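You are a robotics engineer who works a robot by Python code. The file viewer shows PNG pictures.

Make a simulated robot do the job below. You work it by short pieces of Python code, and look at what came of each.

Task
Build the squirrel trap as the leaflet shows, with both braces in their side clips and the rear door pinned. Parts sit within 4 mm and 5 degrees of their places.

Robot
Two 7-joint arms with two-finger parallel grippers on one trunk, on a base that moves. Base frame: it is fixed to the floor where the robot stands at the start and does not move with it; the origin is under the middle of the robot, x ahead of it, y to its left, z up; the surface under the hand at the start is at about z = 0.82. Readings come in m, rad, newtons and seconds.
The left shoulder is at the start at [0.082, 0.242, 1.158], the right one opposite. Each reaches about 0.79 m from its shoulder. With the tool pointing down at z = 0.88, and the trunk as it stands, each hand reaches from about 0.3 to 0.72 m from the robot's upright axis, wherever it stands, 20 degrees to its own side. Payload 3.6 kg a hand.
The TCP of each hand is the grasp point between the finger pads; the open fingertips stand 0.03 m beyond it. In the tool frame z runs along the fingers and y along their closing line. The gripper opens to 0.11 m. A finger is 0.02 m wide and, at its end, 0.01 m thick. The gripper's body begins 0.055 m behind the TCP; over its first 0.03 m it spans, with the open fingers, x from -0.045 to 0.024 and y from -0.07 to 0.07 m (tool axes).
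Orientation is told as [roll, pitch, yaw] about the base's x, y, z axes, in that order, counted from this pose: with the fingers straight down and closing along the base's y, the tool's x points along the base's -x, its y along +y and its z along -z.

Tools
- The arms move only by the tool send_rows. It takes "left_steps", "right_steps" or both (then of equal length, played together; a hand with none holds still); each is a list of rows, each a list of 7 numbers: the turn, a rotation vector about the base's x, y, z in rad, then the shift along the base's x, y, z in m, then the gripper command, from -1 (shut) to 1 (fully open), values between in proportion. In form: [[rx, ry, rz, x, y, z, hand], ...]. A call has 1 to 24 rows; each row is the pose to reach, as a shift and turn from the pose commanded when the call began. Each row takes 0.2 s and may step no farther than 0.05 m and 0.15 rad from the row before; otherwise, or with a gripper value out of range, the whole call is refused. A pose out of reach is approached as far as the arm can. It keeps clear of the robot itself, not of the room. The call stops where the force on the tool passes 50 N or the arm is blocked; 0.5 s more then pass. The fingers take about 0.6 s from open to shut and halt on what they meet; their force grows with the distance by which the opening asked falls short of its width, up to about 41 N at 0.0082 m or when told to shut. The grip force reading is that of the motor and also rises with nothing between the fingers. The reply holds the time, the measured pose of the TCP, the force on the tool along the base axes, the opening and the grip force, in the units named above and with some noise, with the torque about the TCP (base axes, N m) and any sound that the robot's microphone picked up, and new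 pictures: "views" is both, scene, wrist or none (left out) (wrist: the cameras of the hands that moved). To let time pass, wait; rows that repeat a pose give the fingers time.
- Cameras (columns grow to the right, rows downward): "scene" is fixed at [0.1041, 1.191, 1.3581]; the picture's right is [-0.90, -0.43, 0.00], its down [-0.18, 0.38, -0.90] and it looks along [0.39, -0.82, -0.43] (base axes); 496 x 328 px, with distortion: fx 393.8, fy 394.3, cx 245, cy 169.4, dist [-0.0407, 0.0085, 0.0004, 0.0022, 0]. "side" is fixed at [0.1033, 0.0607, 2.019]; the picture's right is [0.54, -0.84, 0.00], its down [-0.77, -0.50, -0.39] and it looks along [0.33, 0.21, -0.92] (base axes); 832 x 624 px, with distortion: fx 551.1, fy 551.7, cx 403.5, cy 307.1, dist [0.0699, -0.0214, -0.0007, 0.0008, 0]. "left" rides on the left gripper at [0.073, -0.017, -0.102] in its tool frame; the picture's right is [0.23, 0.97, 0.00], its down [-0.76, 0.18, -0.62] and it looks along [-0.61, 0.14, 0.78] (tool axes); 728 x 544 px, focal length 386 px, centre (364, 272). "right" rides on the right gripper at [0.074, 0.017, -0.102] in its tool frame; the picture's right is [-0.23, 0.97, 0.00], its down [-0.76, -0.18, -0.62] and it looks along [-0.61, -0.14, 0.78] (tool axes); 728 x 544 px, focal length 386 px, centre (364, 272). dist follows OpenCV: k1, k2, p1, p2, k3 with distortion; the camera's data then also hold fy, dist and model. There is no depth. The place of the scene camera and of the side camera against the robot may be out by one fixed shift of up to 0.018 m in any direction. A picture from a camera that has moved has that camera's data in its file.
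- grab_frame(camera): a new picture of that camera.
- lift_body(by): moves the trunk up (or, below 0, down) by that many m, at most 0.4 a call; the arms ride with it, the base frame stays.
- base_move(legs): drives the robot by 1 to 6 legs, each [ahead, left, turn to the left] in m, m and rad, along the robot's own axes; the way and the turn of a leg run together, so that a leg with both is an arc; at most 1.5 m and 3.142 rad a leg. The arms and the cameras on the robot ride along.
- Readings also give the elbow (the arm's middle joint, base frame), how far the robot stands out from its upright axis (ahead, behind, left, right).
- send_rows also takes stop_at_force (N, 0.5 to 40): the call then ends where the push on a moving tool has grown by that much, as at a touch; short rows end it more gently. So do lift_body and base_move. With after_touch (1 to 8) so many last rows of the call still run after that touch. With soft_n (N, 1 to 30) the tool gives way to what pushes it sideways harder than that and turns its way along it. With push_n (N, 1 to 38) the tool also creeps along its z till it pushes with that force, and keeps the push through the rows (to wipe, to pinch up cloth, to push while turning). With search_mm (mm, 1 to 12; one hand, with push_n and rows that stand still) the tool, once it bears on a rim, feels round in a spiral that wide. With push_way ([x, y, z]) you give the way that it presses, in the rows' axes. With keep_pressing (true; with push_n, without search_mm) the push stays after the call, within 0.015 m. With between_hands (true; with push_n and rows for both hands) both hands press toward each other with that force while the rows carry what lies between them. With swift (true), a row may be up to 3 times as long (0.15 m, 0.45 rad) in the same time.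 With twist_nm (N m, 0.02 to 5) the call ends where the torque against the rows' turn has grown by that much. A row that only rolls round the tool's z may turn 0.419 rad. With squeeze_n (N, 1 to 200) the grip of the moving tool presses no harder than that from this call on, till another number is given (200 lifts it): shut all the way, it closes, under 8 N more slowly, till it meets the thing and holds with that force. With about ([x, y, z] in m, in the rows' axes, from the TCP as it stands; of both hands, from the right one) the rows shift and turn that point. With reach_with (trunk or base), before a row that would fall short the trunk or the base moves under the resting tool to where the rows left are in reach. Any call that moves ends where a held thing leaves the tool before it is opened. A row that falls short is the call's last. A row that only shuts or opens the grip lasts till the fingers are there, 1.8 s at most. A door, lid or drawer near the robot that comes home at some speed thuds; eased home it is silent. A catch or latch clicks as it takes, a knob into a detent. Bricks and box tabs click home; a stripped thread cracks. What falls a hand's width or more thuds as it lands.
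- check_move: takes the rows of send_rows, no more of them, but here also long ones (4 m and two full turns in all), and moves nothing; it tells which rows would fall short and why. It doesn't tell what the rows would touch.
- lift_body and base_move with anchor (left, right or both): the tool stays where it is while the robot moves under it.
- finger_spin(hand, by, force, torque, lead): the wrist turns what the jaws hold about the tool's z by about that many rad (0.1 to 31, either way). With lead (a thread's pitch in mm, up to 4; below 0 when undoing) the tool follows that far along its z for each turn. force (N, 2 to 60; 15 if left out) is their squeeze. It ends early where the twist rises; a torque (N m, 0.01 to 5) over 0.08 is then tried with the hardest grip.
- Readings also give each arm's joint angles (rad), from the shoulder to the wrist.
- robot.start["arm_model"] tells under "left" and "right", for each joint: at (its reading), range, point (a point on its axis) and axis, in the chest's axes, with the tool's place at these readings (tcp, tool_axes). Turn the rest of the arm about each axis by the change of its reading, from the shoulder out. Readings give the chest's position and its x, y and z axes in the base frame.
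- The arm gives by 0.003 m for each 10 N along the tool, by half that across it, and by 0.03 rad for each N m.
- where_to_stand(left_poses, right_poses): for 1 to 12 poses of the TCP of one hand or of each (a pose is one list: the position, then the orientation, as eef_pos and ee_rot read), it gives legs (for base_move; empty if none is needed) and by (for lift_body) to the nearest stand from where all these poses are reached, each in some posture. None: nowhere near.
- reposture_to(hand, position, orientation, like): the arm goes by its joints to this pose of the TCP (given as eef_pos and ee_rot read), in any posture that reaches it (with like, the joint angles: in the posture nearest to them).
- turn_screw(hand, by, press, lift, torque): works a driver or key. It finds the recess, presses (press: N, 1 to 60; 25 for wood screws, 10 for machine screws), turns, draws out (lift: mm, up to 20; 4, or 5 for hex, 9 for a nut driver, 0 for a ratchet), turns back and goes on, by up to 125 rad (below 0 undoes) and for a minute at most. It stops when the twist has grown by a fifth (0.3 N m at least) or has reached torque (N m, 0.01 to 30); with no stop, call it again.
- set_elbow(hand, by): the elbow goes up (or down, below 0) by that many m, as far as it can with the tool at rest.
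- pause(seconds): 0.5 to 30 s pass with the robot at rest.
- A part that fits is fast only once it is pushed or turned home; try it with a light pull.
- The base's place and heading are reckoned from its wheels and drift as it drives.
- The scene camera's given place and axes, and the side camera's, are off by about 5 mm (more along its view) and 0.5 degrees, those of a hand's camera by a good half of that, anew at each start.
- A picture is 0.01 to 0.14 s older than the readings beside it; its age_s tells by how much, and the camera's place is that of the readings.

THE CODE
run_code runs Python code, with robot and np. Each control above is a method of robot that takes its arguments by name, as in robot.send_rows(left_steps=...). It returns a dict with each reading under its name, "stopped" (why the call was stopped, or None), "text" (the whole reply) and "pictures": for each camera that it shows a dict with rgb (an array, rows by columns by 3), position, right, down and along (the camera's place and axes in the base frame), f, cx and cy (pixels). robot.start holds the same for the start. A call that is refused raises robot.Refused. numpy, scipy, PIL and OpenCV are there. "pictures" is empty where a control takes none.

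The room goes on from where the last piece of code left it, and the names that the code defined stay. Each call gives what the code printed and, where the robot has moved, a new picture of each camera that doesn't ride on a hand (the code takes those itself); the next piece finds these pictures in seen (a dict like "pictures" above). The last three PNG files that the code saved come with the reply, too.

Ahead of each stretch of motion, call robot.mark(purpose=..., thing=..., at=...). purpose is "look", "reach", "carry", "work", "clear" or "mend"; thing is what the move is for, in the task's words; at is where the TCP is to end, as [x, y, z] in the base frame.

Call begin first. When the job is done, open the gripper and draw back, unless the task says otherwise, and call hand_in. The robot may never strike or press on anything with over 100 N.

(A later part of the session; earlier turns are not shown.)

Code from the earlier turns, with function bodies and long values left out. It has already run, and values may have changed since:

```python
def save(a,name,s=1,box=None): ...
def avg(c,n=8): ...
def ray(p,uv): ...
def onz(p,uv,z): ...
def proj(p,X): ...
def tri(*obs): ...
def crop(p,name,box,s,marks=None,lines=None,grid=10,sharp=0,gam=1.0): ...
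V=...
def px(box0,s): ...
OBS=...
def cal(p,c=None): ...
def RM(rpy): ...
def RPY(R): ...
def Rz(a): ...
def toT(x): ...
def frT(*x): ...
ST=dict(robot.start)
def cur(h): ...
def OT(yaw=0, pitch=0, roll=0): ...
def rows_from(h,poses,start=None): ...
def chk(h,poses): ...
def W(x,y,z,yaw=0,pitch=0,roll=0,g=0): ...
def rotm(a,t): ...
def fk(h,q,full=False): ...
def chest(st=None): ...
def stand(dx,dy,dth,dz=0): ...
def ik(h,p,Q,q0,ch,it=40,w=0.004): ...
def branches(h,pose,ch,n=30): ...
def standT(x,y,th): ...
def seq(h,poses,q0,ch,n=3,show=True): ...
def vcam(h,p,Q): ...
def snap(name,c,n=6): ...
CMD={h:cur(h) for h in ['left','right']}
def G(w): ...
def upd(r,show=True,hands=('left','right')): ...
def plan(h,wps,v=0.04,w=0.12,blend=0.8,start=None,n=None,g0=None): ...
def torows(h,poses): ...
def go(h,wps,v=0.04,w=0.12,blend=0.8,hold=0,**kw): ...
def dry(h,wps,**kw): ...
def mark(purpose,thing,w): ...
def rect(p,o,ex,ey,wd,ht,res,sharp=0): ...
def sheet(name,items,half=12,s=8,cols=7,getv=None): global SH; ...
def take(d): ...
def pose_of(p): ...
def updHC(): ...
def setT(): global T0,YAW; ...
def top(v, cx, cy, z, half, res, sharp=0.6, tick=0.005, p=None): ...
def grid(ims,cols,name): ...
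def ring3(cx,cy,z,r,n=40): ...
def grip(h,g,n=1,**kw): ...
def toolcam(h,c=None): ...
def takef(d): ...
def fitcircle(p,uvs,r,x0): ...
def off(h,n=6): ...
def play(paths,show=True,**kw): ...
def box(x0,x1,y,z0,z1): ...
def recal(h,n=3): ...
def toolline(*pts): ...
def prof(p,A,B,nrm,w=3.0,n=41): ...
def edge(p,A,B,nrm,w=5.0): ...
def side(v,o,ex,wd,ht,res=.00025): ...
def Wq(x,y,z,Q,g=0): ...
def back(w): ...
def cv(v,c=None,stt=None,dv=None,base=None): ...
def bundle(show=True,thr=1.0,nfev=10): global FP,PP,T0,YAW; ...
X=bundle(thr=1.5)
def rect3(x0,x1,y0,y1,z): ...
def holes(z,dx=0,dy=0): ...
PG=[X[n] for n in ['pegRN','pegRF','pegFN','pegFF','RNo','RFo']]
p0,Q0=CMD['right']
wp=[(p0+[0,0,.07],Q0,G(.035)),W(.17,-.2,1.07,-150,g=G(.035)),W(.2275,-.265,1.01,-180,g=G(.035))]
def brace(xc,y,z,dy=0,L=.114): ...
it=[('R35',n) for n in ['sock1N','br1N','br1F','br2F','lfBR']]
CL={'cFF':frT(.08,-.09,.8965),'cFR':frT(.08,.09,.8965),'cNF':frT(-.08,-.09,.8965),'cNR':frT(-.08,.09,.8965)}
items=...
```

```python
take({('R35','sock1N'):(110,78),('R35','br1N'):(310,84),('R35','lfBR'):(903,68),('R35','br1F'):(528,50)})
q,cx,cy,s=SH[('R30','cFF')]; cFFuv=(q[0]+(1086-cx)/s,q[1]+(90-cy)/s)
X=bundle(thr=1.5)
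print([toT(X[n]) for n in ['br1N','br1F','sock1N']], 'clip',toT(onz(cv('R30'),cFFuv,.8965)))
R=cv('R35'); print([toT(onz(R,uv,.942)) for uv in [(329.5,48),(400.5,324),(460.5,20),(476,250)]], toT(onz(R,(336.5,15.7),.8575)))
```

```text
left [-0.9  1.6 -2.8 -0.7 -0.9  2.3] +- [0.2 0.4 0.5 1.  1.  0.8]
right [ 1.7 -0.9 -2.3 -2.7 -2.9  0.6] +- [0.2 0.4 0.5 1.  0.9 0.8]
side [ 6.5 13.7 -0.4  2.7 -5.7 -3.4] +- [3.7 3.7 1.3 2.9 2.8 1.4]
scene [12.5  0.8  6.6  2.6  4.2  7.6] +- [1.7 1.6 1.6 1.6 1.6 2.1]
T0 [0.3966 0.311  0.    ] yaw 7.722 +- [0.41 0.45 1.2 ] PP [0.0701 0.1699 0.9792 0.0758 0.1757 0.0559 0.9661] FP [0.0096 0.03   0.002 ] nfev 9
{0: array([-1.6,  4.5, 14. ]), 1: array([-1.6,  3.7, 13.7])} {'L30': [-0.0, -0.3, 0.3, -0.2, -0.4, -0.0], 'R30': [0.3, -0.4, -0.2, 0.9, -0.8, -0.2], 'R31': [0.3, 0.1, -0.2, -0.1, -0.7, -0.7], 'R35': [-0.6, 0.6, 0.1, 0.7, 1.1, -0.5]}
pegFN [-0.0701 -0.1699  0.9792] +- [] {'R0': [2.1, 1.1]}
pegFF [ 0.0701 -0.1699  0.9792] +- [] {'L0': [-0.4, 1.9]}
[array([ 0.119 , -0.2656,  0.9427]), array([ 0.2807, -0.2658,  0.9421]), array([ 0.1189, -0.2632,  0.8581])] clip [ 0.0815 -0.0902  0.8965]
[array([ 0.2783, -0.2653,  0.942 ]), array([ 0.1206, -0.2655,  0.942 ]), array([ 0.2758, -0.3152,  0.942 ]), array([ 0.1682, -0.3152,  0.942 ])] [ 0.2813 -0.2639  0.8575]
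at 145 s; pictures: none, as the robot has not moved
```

```python
recal('right',2)
gx,gy,gz=.228,-.2630,.968
r=go('right',[W(gx,gy,gz,-180,g=G(.028))],v=.02)
r=grip('right',-1)
snap('R36','right')
mark('carry','first brace',W(.028,.09,.997))
if .001<ST['right_opening']<.006:
    r=go('right',[W(gx,gy,1.03,-180,g=-1)],v=.02)
    snap('R37','right')
tcr=toolcam('right')
def tb(x,y,z,dy=0,L=.114): return np.array([[x-.16,y+dy,z+L],[x-.16,y,z],[x,y,z],[x,y+dy,z+L]])
grid([np.array(crop(dict(tcr,rgb=V[v]['rgb']),None,(290,0,400,230),5,grid=10,lines=[tb(.0525,0,.0255)])) for v in ['R36','R37']],2,'a.png')
```

```text
cmd offset [-1.0507 -1.3119 -0.55  ]
t 146.3 stopped: None
  right T [ 0.2281 -0.2628  0.9687] rpy [  -0.11    0.29 -179.84] F [0.7, -0.5, 0.4] M [-0.03, -0.01, -0.02] open 0.0284 grip 0.1 q [1.885, 0.911, -1.812, 1.386, -2.005, 1.756, 0.276]
  > right joints allow a turn about the tool's z of: [2.793, -3.316]
  meas-cmd mm [0.1 0.2 0.7] deg [ 0.11 -0.29  0.16]
t 146.9 stopped: None
  right T [ 0.2276 -0.263   0.9691] rpy [  -0.11    0.29 -179.84] F [1.3, -1.1, 0.5] M [0.03, 0.01, 0.0] open 0.0023 grip 40.4 q [1.887, 0.913, -1.812, 1.388, -2.005, 1.758, 0.276]
  > right joints allow a turn about the tool's z of: [2.793, -3.316]
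  meas-cmd mm [-0.4  0.   1.1] deg [ 0.11 -0.29  0.16]
R36 cam in tool [ 0.0731  0.0167 -0.1017]
t 148.4 stopped: None
  right T [ 0.2286 -0.263   1.0307] rpy [  -0.11    0.29 -179.84] F [-0.3, -0.1, -0.2] M [0.0, -0.06, -0.01] open 0.0023 grip 41.2 q [2.021, 0.899, -1.826, 1.368, -2.011, 1.908, 0.192]
  > right joints allow a turn about the tool's z of: [3.142, -3.142]
  meas-cmd mm [0.6 0.  0.7] deg [ 0.11 -0.29  0.16]
R37 cam in tool [ 0.0718  0.0174 -0.1013]
at 148 s; pictures: scene, side, a.png
```

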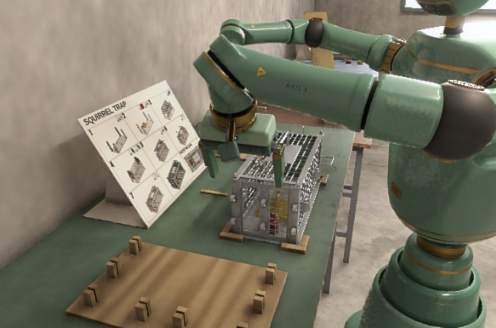

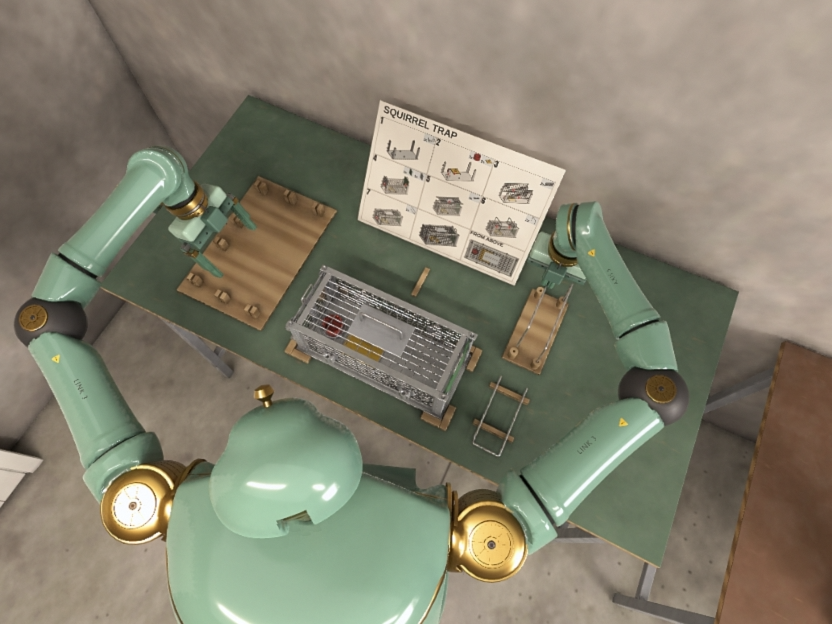

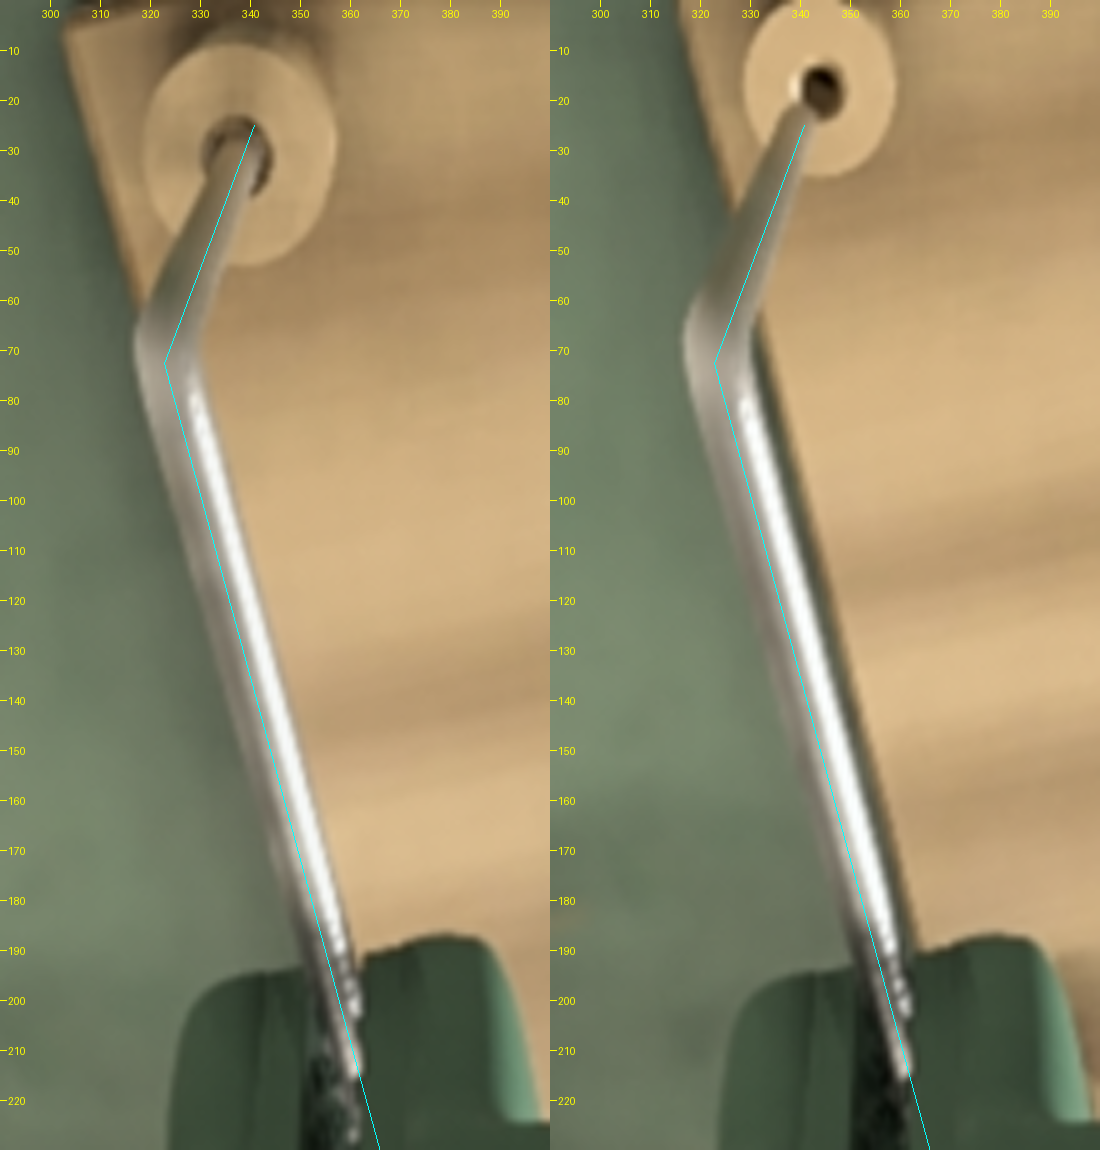

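```python
bx_=.0270
wp=[W(gx,gy,1.06,-180,g=-1),W(.2,-.06,1.14,-180,g=-1),W(.15,.09,1.142,-180,g=-1),W(bx_,.09,1.14,-180,g=-1),W(bx_,.09,1.116,-180,g=-1)]
dry('right',wp,blend=.6)
r=go('right',wp,blend=.6);print('elbow',toT(ST['right_elbow']))
snap('R38','right');snap('L38','left');snap('S38','side');snap('C38','scene')
cl=[ring3(sx*.0812,.09,.8965,.006,16) for sx in(-1,1)]
crop(cv('R38'),'a.png',(290,0,400,110),9,grid=10,lines=[brace(0,.09,1.0905)]+cl[1:])
crop(cv('L38'),'b.png',(225,190,455,340),6,grid=10,lines=[brace(0,.09,1.0905)]+cl)
```

```text
16 rows; every row is in reach
t 152.2 stopped: None
  right T [0.0258 0.0897 1.1156] rpy [   0.06    0.17 -179.9 ] F [-0.3, -0.4, 0.0] M [0.01, -0.01, 0.0] open 0.0023 grip 41.2 q [2.094, 0.045, -1.604, 1.25, -1.918, 2.049, 0.887]
  > right joints allow a turn about the tool's z of: [2.443, -3.84]
  meas-cmd mm [-1.2 -0.3 -0.4] deg [-0.06 -0.17  0.1 ]
elbow [ 0.0014 -0.197   1.2714]
R38 cam in tool [ 0.0735  0.0167 -0.1021]
L38 cam in tool [ 0.075  -0.0162 -0.1018]
at 152 s; pictures: scene, side, a.png, b.png
```

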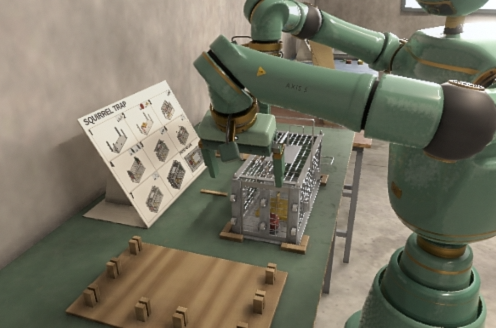

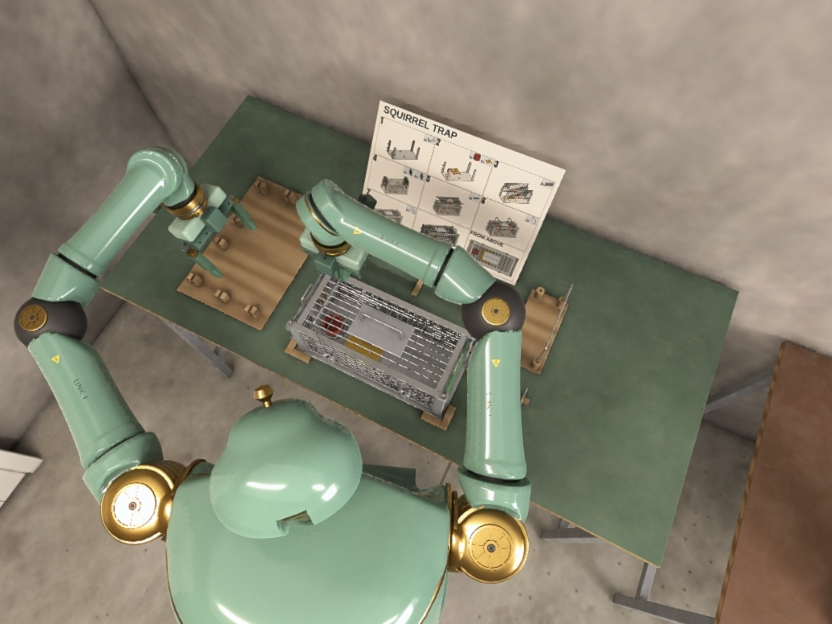

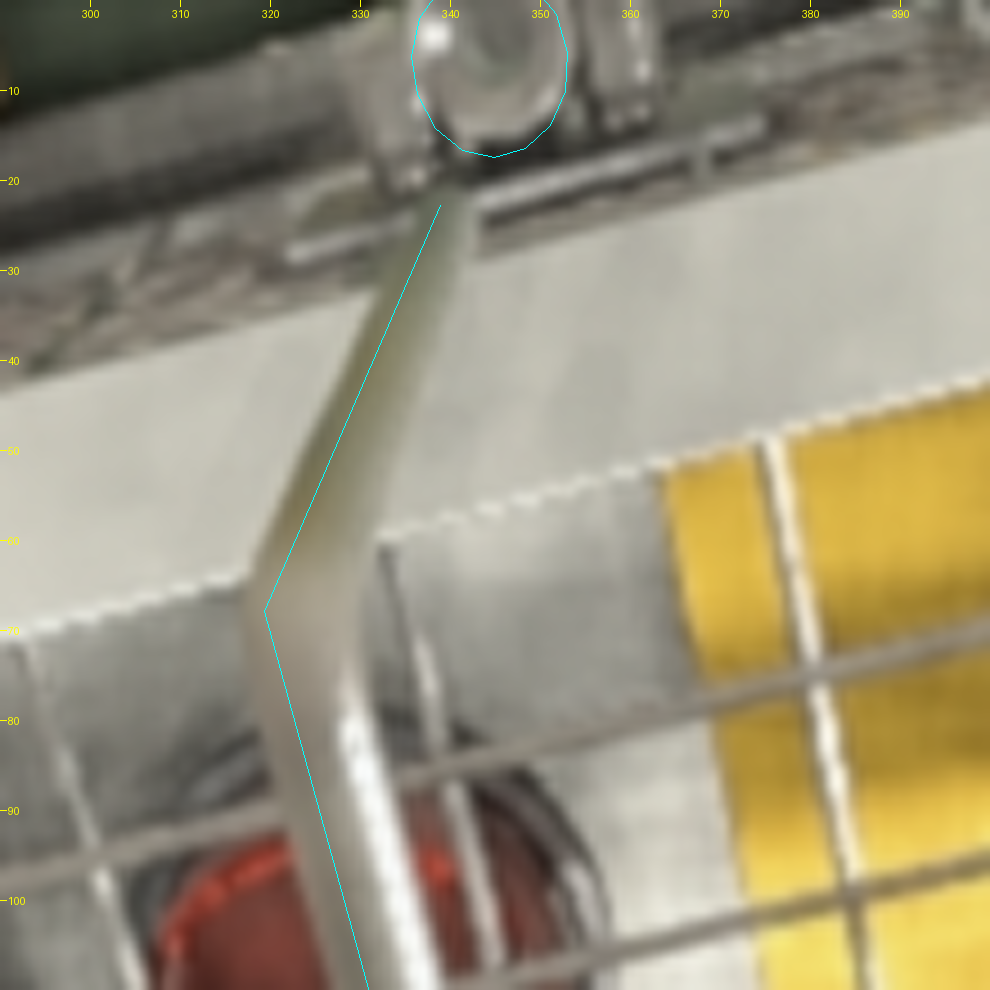

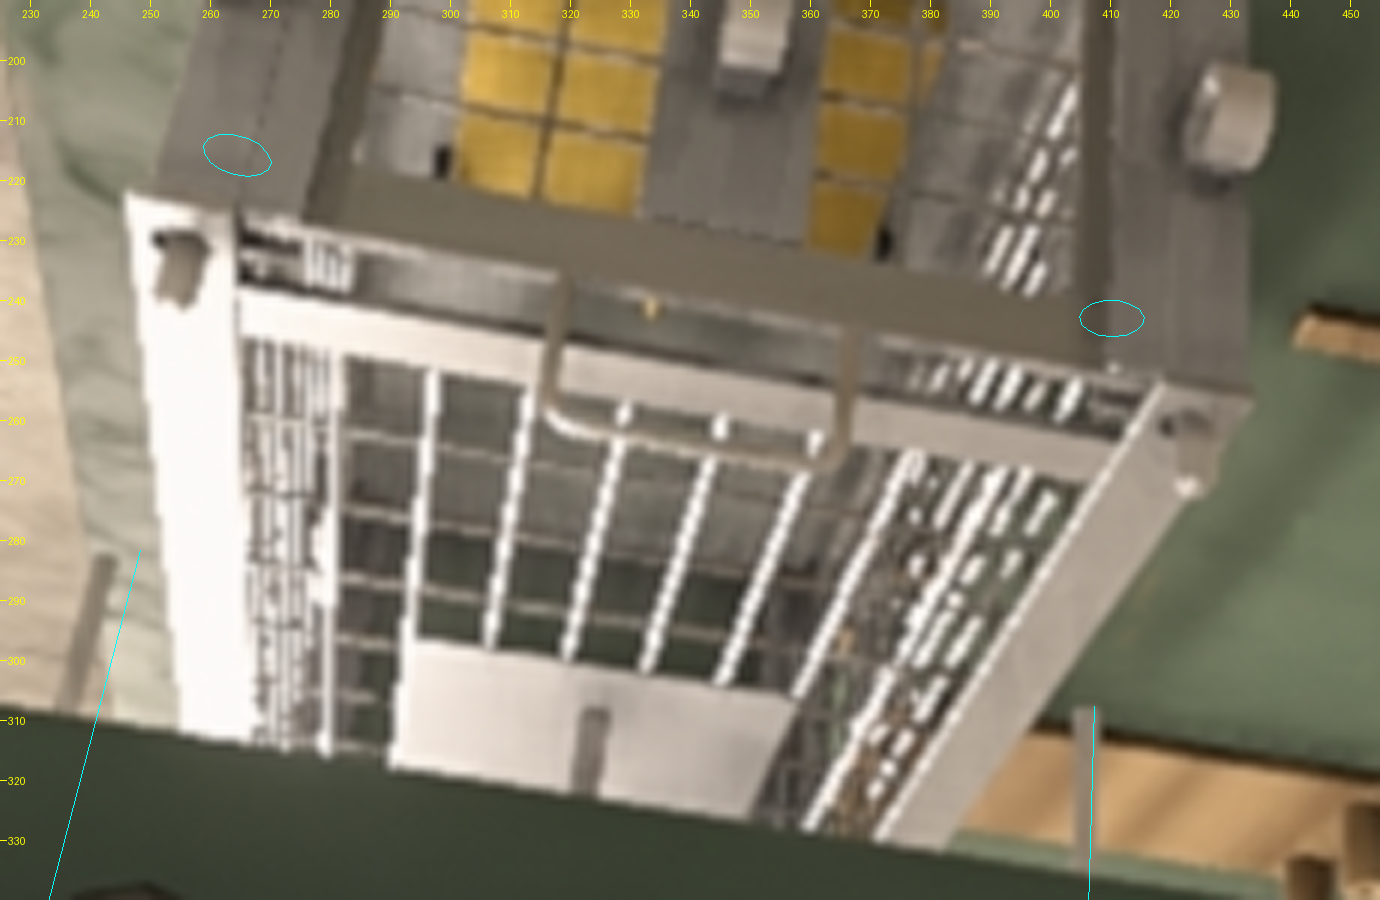

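```python
bx_=.0296
r=go('right',[W(bx_,.0904,1.114,-180,g=-1),W(bx_,.0904,1.043,-180,g=-1)],v=.006,blend=0,stop_at_force=4)
snap('R39','right');snap('L39','left');snap('S39','side');snap('C39','scene')
def brace(xc,y,z,dy=0,L=.114,w=.0817): return frT([[xc-w,y+dy,z-L],[xc-w,y,z],[xc+w,y,z],[xc+w,y+dy,z-L]])
cl=[ring3(sx*.0817,.09,.8965,.006,16) for sx in(-1,1)]
zt=toT(cur('right')[0])[2]-.0255
crop(cv('R39'),'a.png',(300,0,390,90),9,grid=10,lines=cl[1:])
crop(cv('L39'),'b.png',(225,190,455,340),6,grid=10,lines=[brace(0,.09,zt)])
grid([np.array(crop(cv('S39'),None,(300,315,360,375),12,grid=10,sharp=.6,lines=[brace(0,.09,zt)])),np.array(crop(cv('C39'),None,(280,150,340,215),11,grid=10,sharp=.6))],2,'c.png')
```

```text
t 155.9 stopped: None
  right T [0.029  0.0907 1.0442] rpy [   0.      0.17 -179.9 ] F [0.0, 0.0, -0.4] M [-0.02, 0.01, 0.02] open 0.0023 grip 40.4 q [1.953, 0.068, -1.634, 1.332, -1.974, 1.918, 0.998]
  > right joints allow a turn about the tool's z of: [2.443, -4.014]
  meas-cmd mm [-0.6  0.3  1.2] deg [ 0.   -0.17  0.1 ]
R39 cam in tool [ 0.0738  0.0177 -0.1013]
L39 cam in tool [ 0.0749 -0.0162 -0.1019]
at 156 s; pictures: scene, side, a.png, b.png, c.png
```

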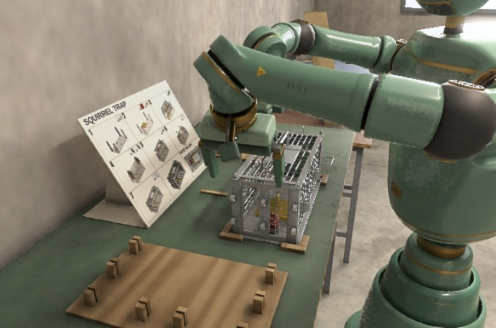

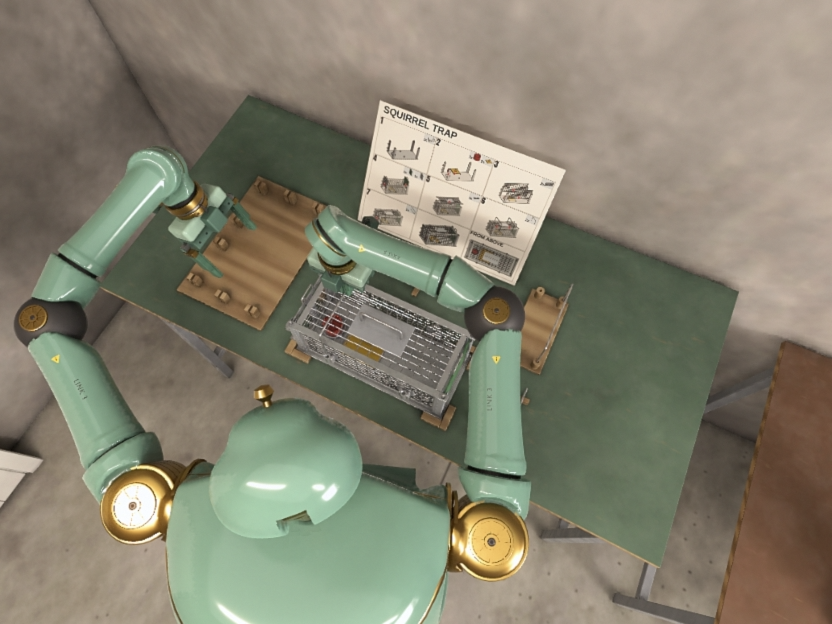

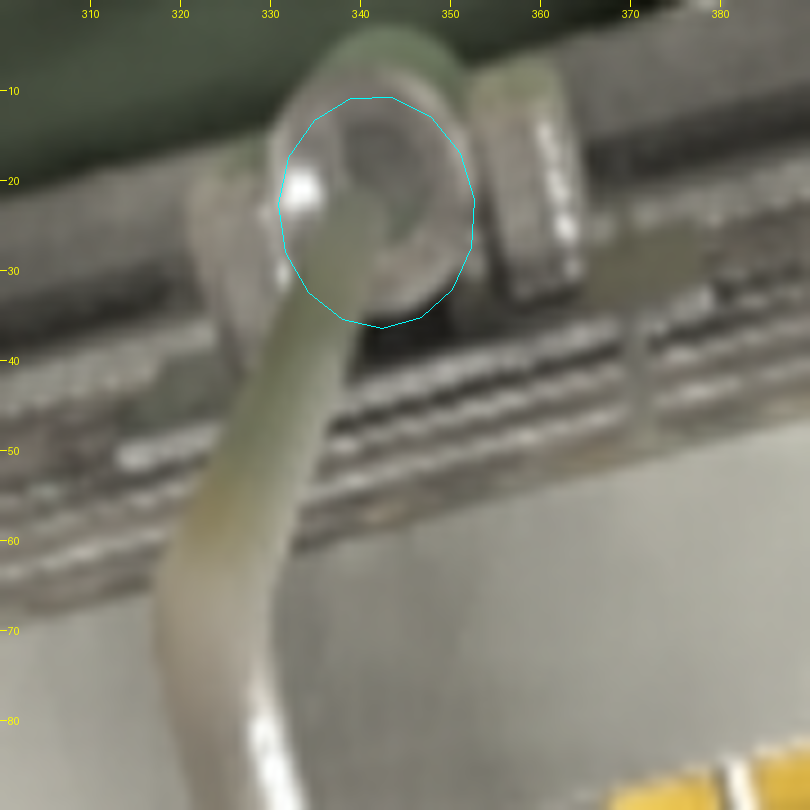

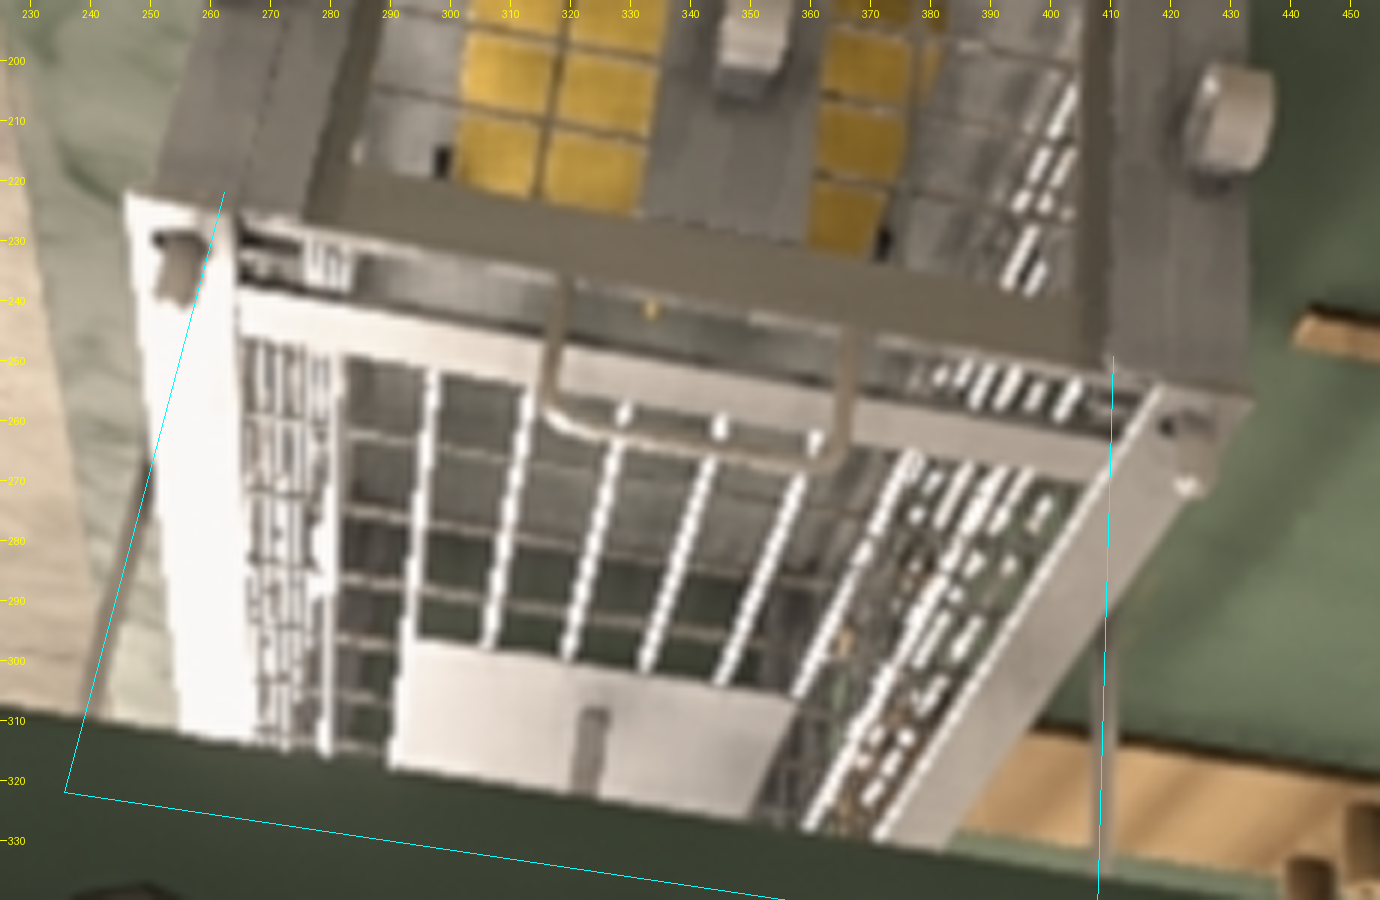

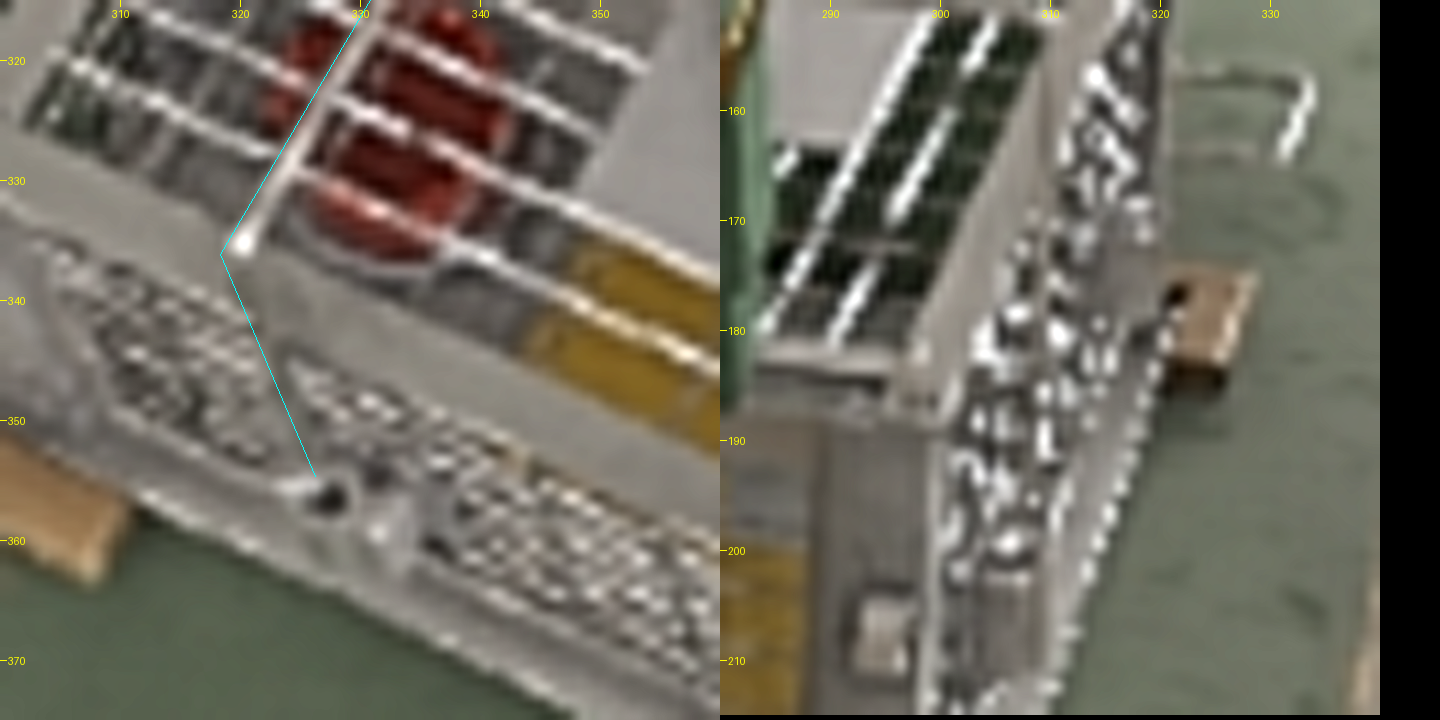

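```python
r=go('right',[W(bx_+.0002,.0903,.994,-180.2,g=-1)],v=.004,stop_at_force=6)
snap('R40','right');snap('L40','left');snap('S40','side')
crop(cv('R40'),'a.png',(260,0,440,240),5,grid=10,lines=cl[1:])
crop(cv('L40'),'b.png',(225,190,455,340),6,grid=10,lines=[brace(0,.09,.971)])
crop(cv('S40'),'c.png',(300,315,360,375),12,grid=10,sharp=.6)
```

```text
t 159.3 stopped: stopped in row 14 (right hand): the force on the tool changed by as much as was asked; the commanded pose now lies on the row's line, as far along as the tool got
  right T [0.029  0.0905 0.9987] rpy [   0.06    0.17 -179.9 ] F [-0.2, -0.6, -1.0] M [0.01, 0.0, 0.0] open 0.0023 grip 40.7 q [1.869, 0.073, -1.66, 1.36, -2.012, 1.843, 1.054]
  > right joints allow a turn about the tool's z of: [2.269, -4.014]
  > stopped in row 14 (right hand): the force on the tool changed by as much as was asked; the commanded pose now lies on the row's line, as far along as the tool got
  meas-cmd mm [-0.7  0.2 -0. ] deg [-0.06 -0.17  0.29]
R40 cam in tool [ 0.0741  0.0176 -0.1026]
L40 cam in tool [ 0.075  -0.0162 -0.1018]
at 159 s; pictures: scene, side, a.png, b.png, c.png
```

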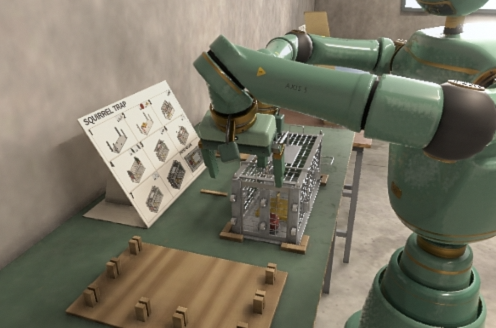

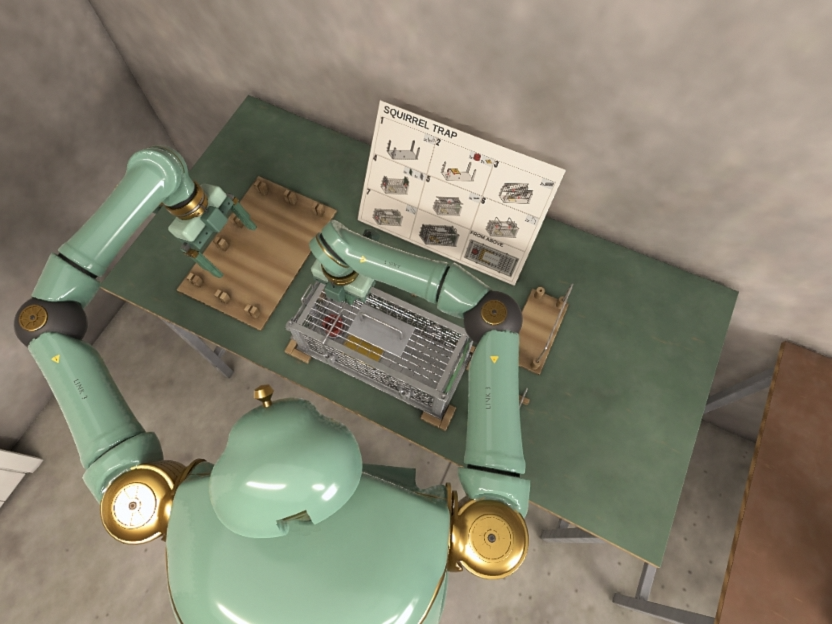

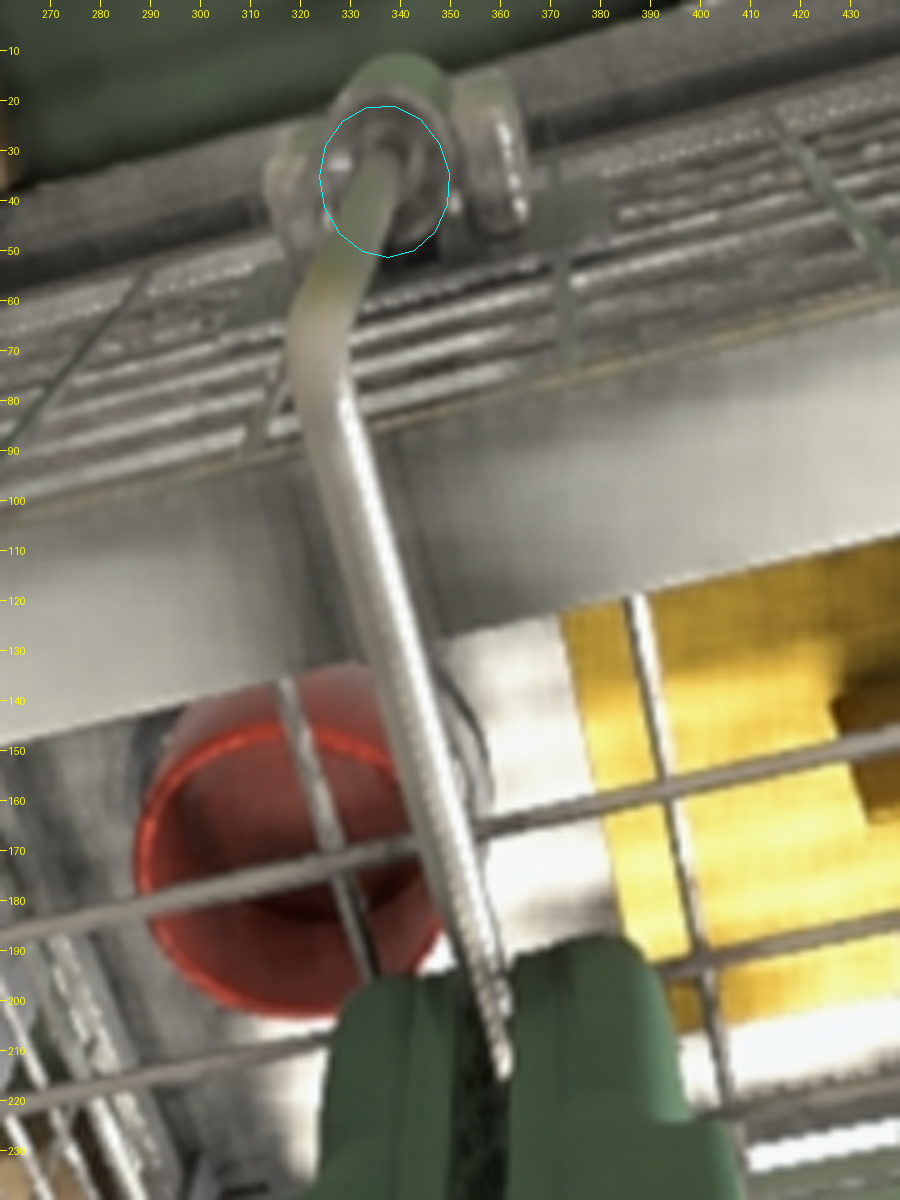

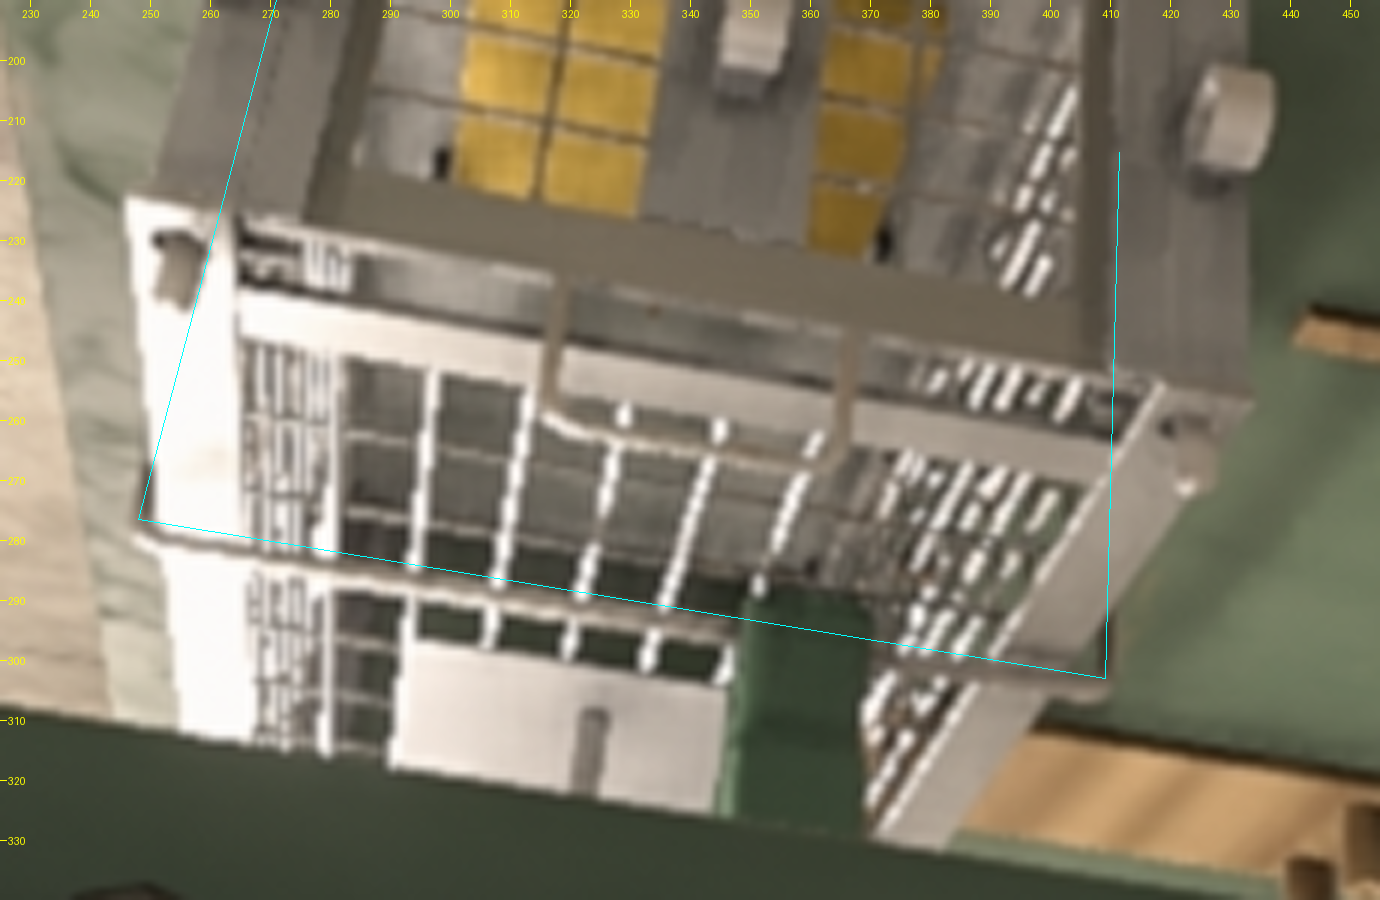

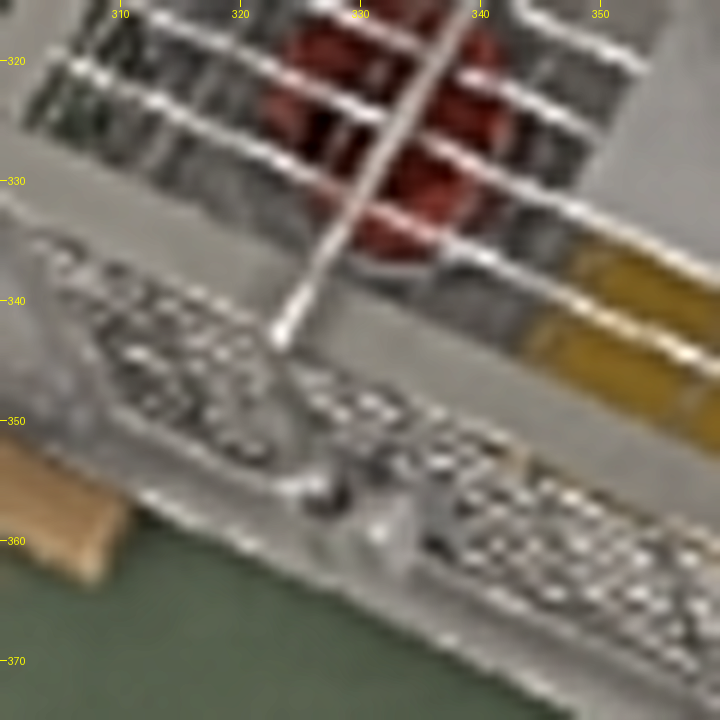

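```python
p0,Q0=CMD['right']
mark('clear','first brace',(p0+[0,0,.05],))
r=play({'right':[(p0+[0,0,.001],Q0,G(.028))]*2})
snap('R41','right');snap('L41','left')
crop(cv('R41'),'a.png',(260,0,440,240),5,grid=10,lines=cl[1:])
grid([np.array(crop(cv(v),None,(235,260,425,320),8,grid=10,lines=[brace(0,.09,.971)])) for v in ['L40','L41']],1,'b.png')
```

```text
t 159.9 stopped: None
  right T [0.0285 0.0898 0.9998] rpy [   0.06    0.17 -179.9 ] F [-0.2, 0.0, 0.1] M [0.03, -0.02, -0.01] open 0.0284 grip 0.0 q [1.869, 0.075, -1.66, 1.36, -2.011, 1.843, 1.052]
  > right joints allow a turn about the tool's z of: [2.269, -4.014]
  meas-cmd mm [-1.2 -0.5  0.1] deg [-0.06 -0.17  0.29]
R41 cam in tool [ 0.0746  0.0171 -0.1024]
L41 cam in tool [ 0.0749 -0.0162 -0.1019]
at 160 s; pictures: scene, side, a.png, b.png
```

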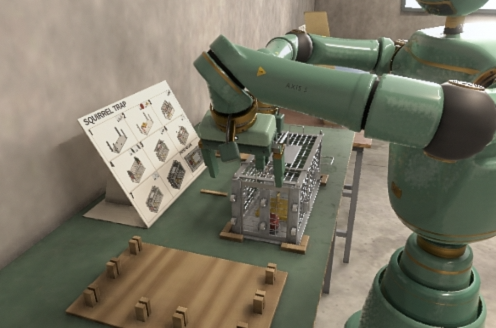

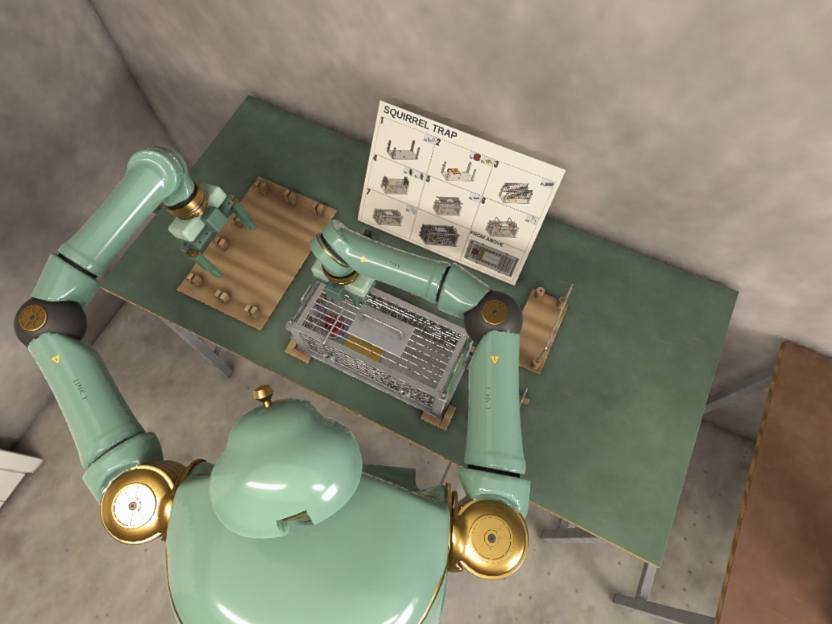

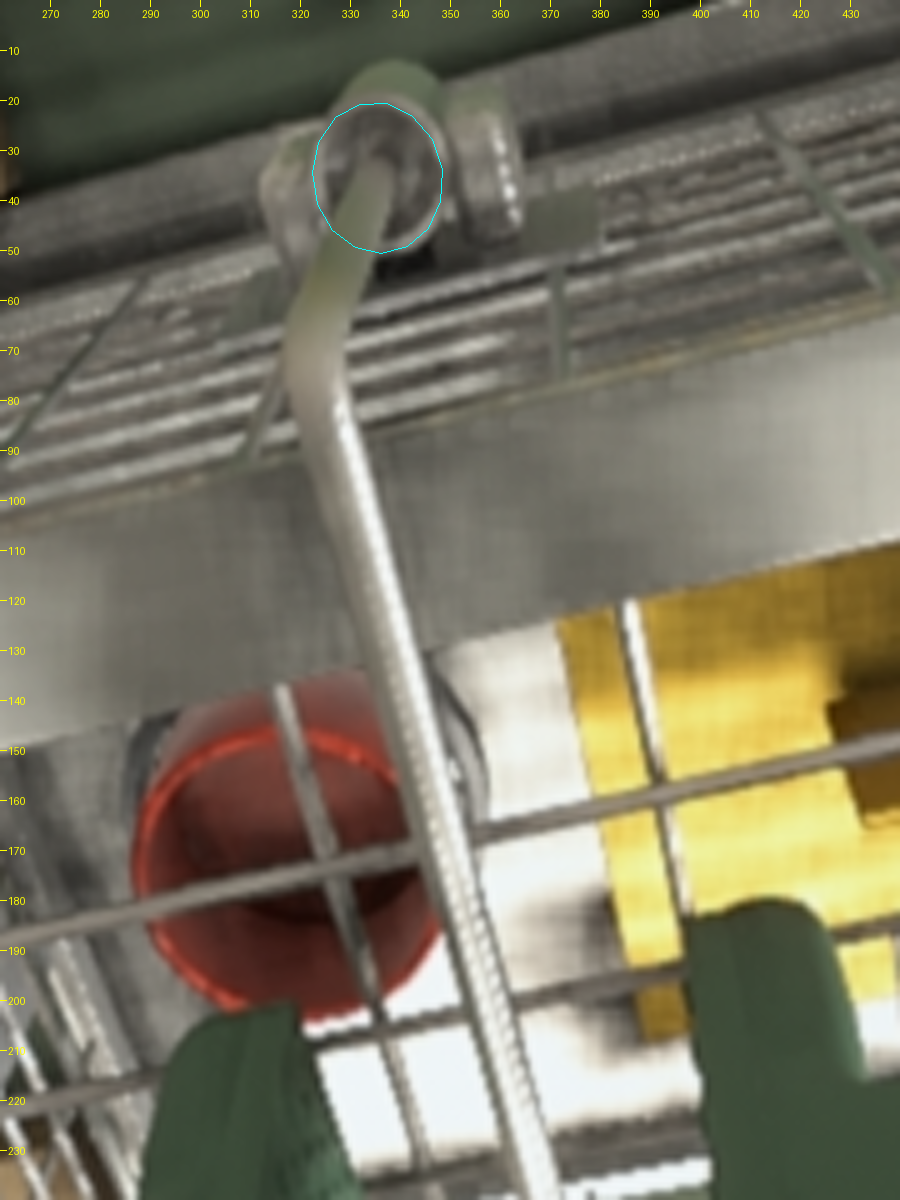

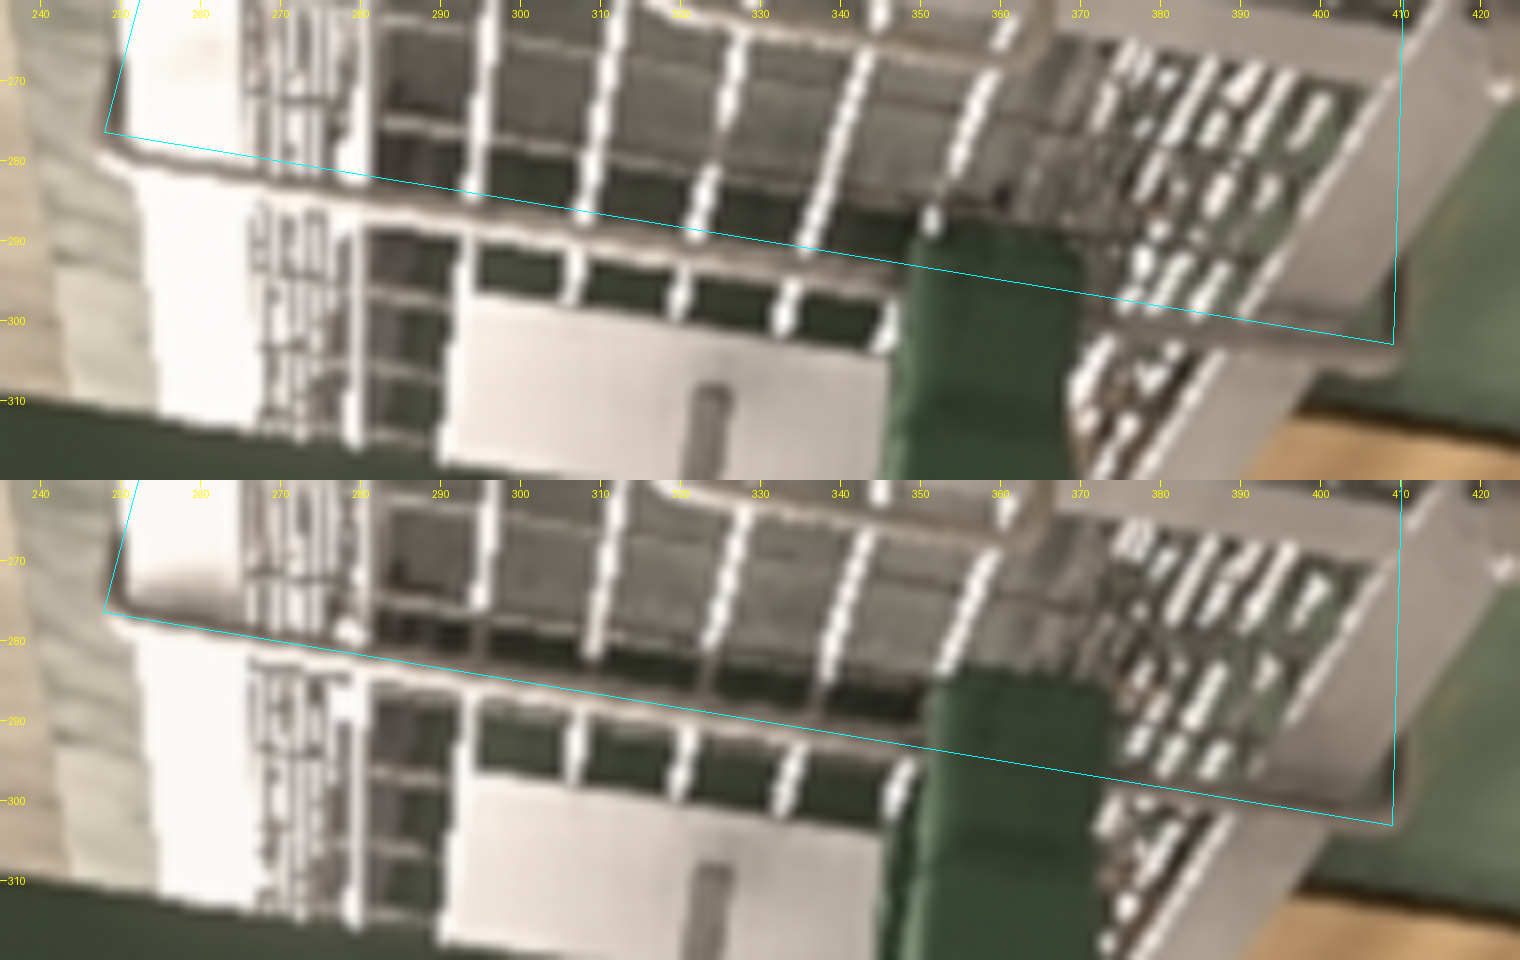

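```python
print(toT(X['sock2N']),toT(onz(cv('R31'),OBS['sock2N']['R31'],.858)),toT(X['br2F']))
p0,Q0=CMD['right']
gx,gy,gz=.228,-.3180,.9675
wp=[(p0+[0,0,.06],Q0,G(.028)),W(.17,-.12,1.06,-180,g=G(.03)),W(gx,gy+.001,1.03,-180,g=G(.03)),W(gx,gy,gz,-180,g=G(.03))]
dry('right',wp,blend=.7)
mark('reach','second brace',wp[-1])
r=go('right',wp,blend=.7);print('elbow',toT(ST['right_elbow']))
snap('R42','right')
crop(dict(tcr,rgb=V['R42']['rgb']),'a.png',(290,0,420,270),4,grid=10,lines=[tb(.0533,0,.0255)])
```

```text
[ 0.1184 -0.317   0.8582] [ 0.1183 -0.3168  0.858 ] [ 0.2805 -0.3145  0.9407]
17 rows; every row is in reach
t 163.7 stopped: None
  right T [ 0.2277 -0.3176  0.9671] rpy [   0.11    0.06 -179.72] F [-1.0, 0.6, -0.7] M [-0.02, 0.0, 0.01] open 0.0296 grip 0.0 q [1.93, 1.021, -1.873, 1.396, -1.988, 1.745, 0.173]
  > right joints allow a turn about the tool's z of: [2.967, -3.142]
  meas-cmd mm [-0.3  0.4 -0.4] deg [-0.11 -0.06  0.28]
elbow [-0.0107 -0.4844  1.1905]
R42 cam in tool [ 0.074   0.0174 -0.1025]
at 164 s; pictures: scene, side, a.png
```

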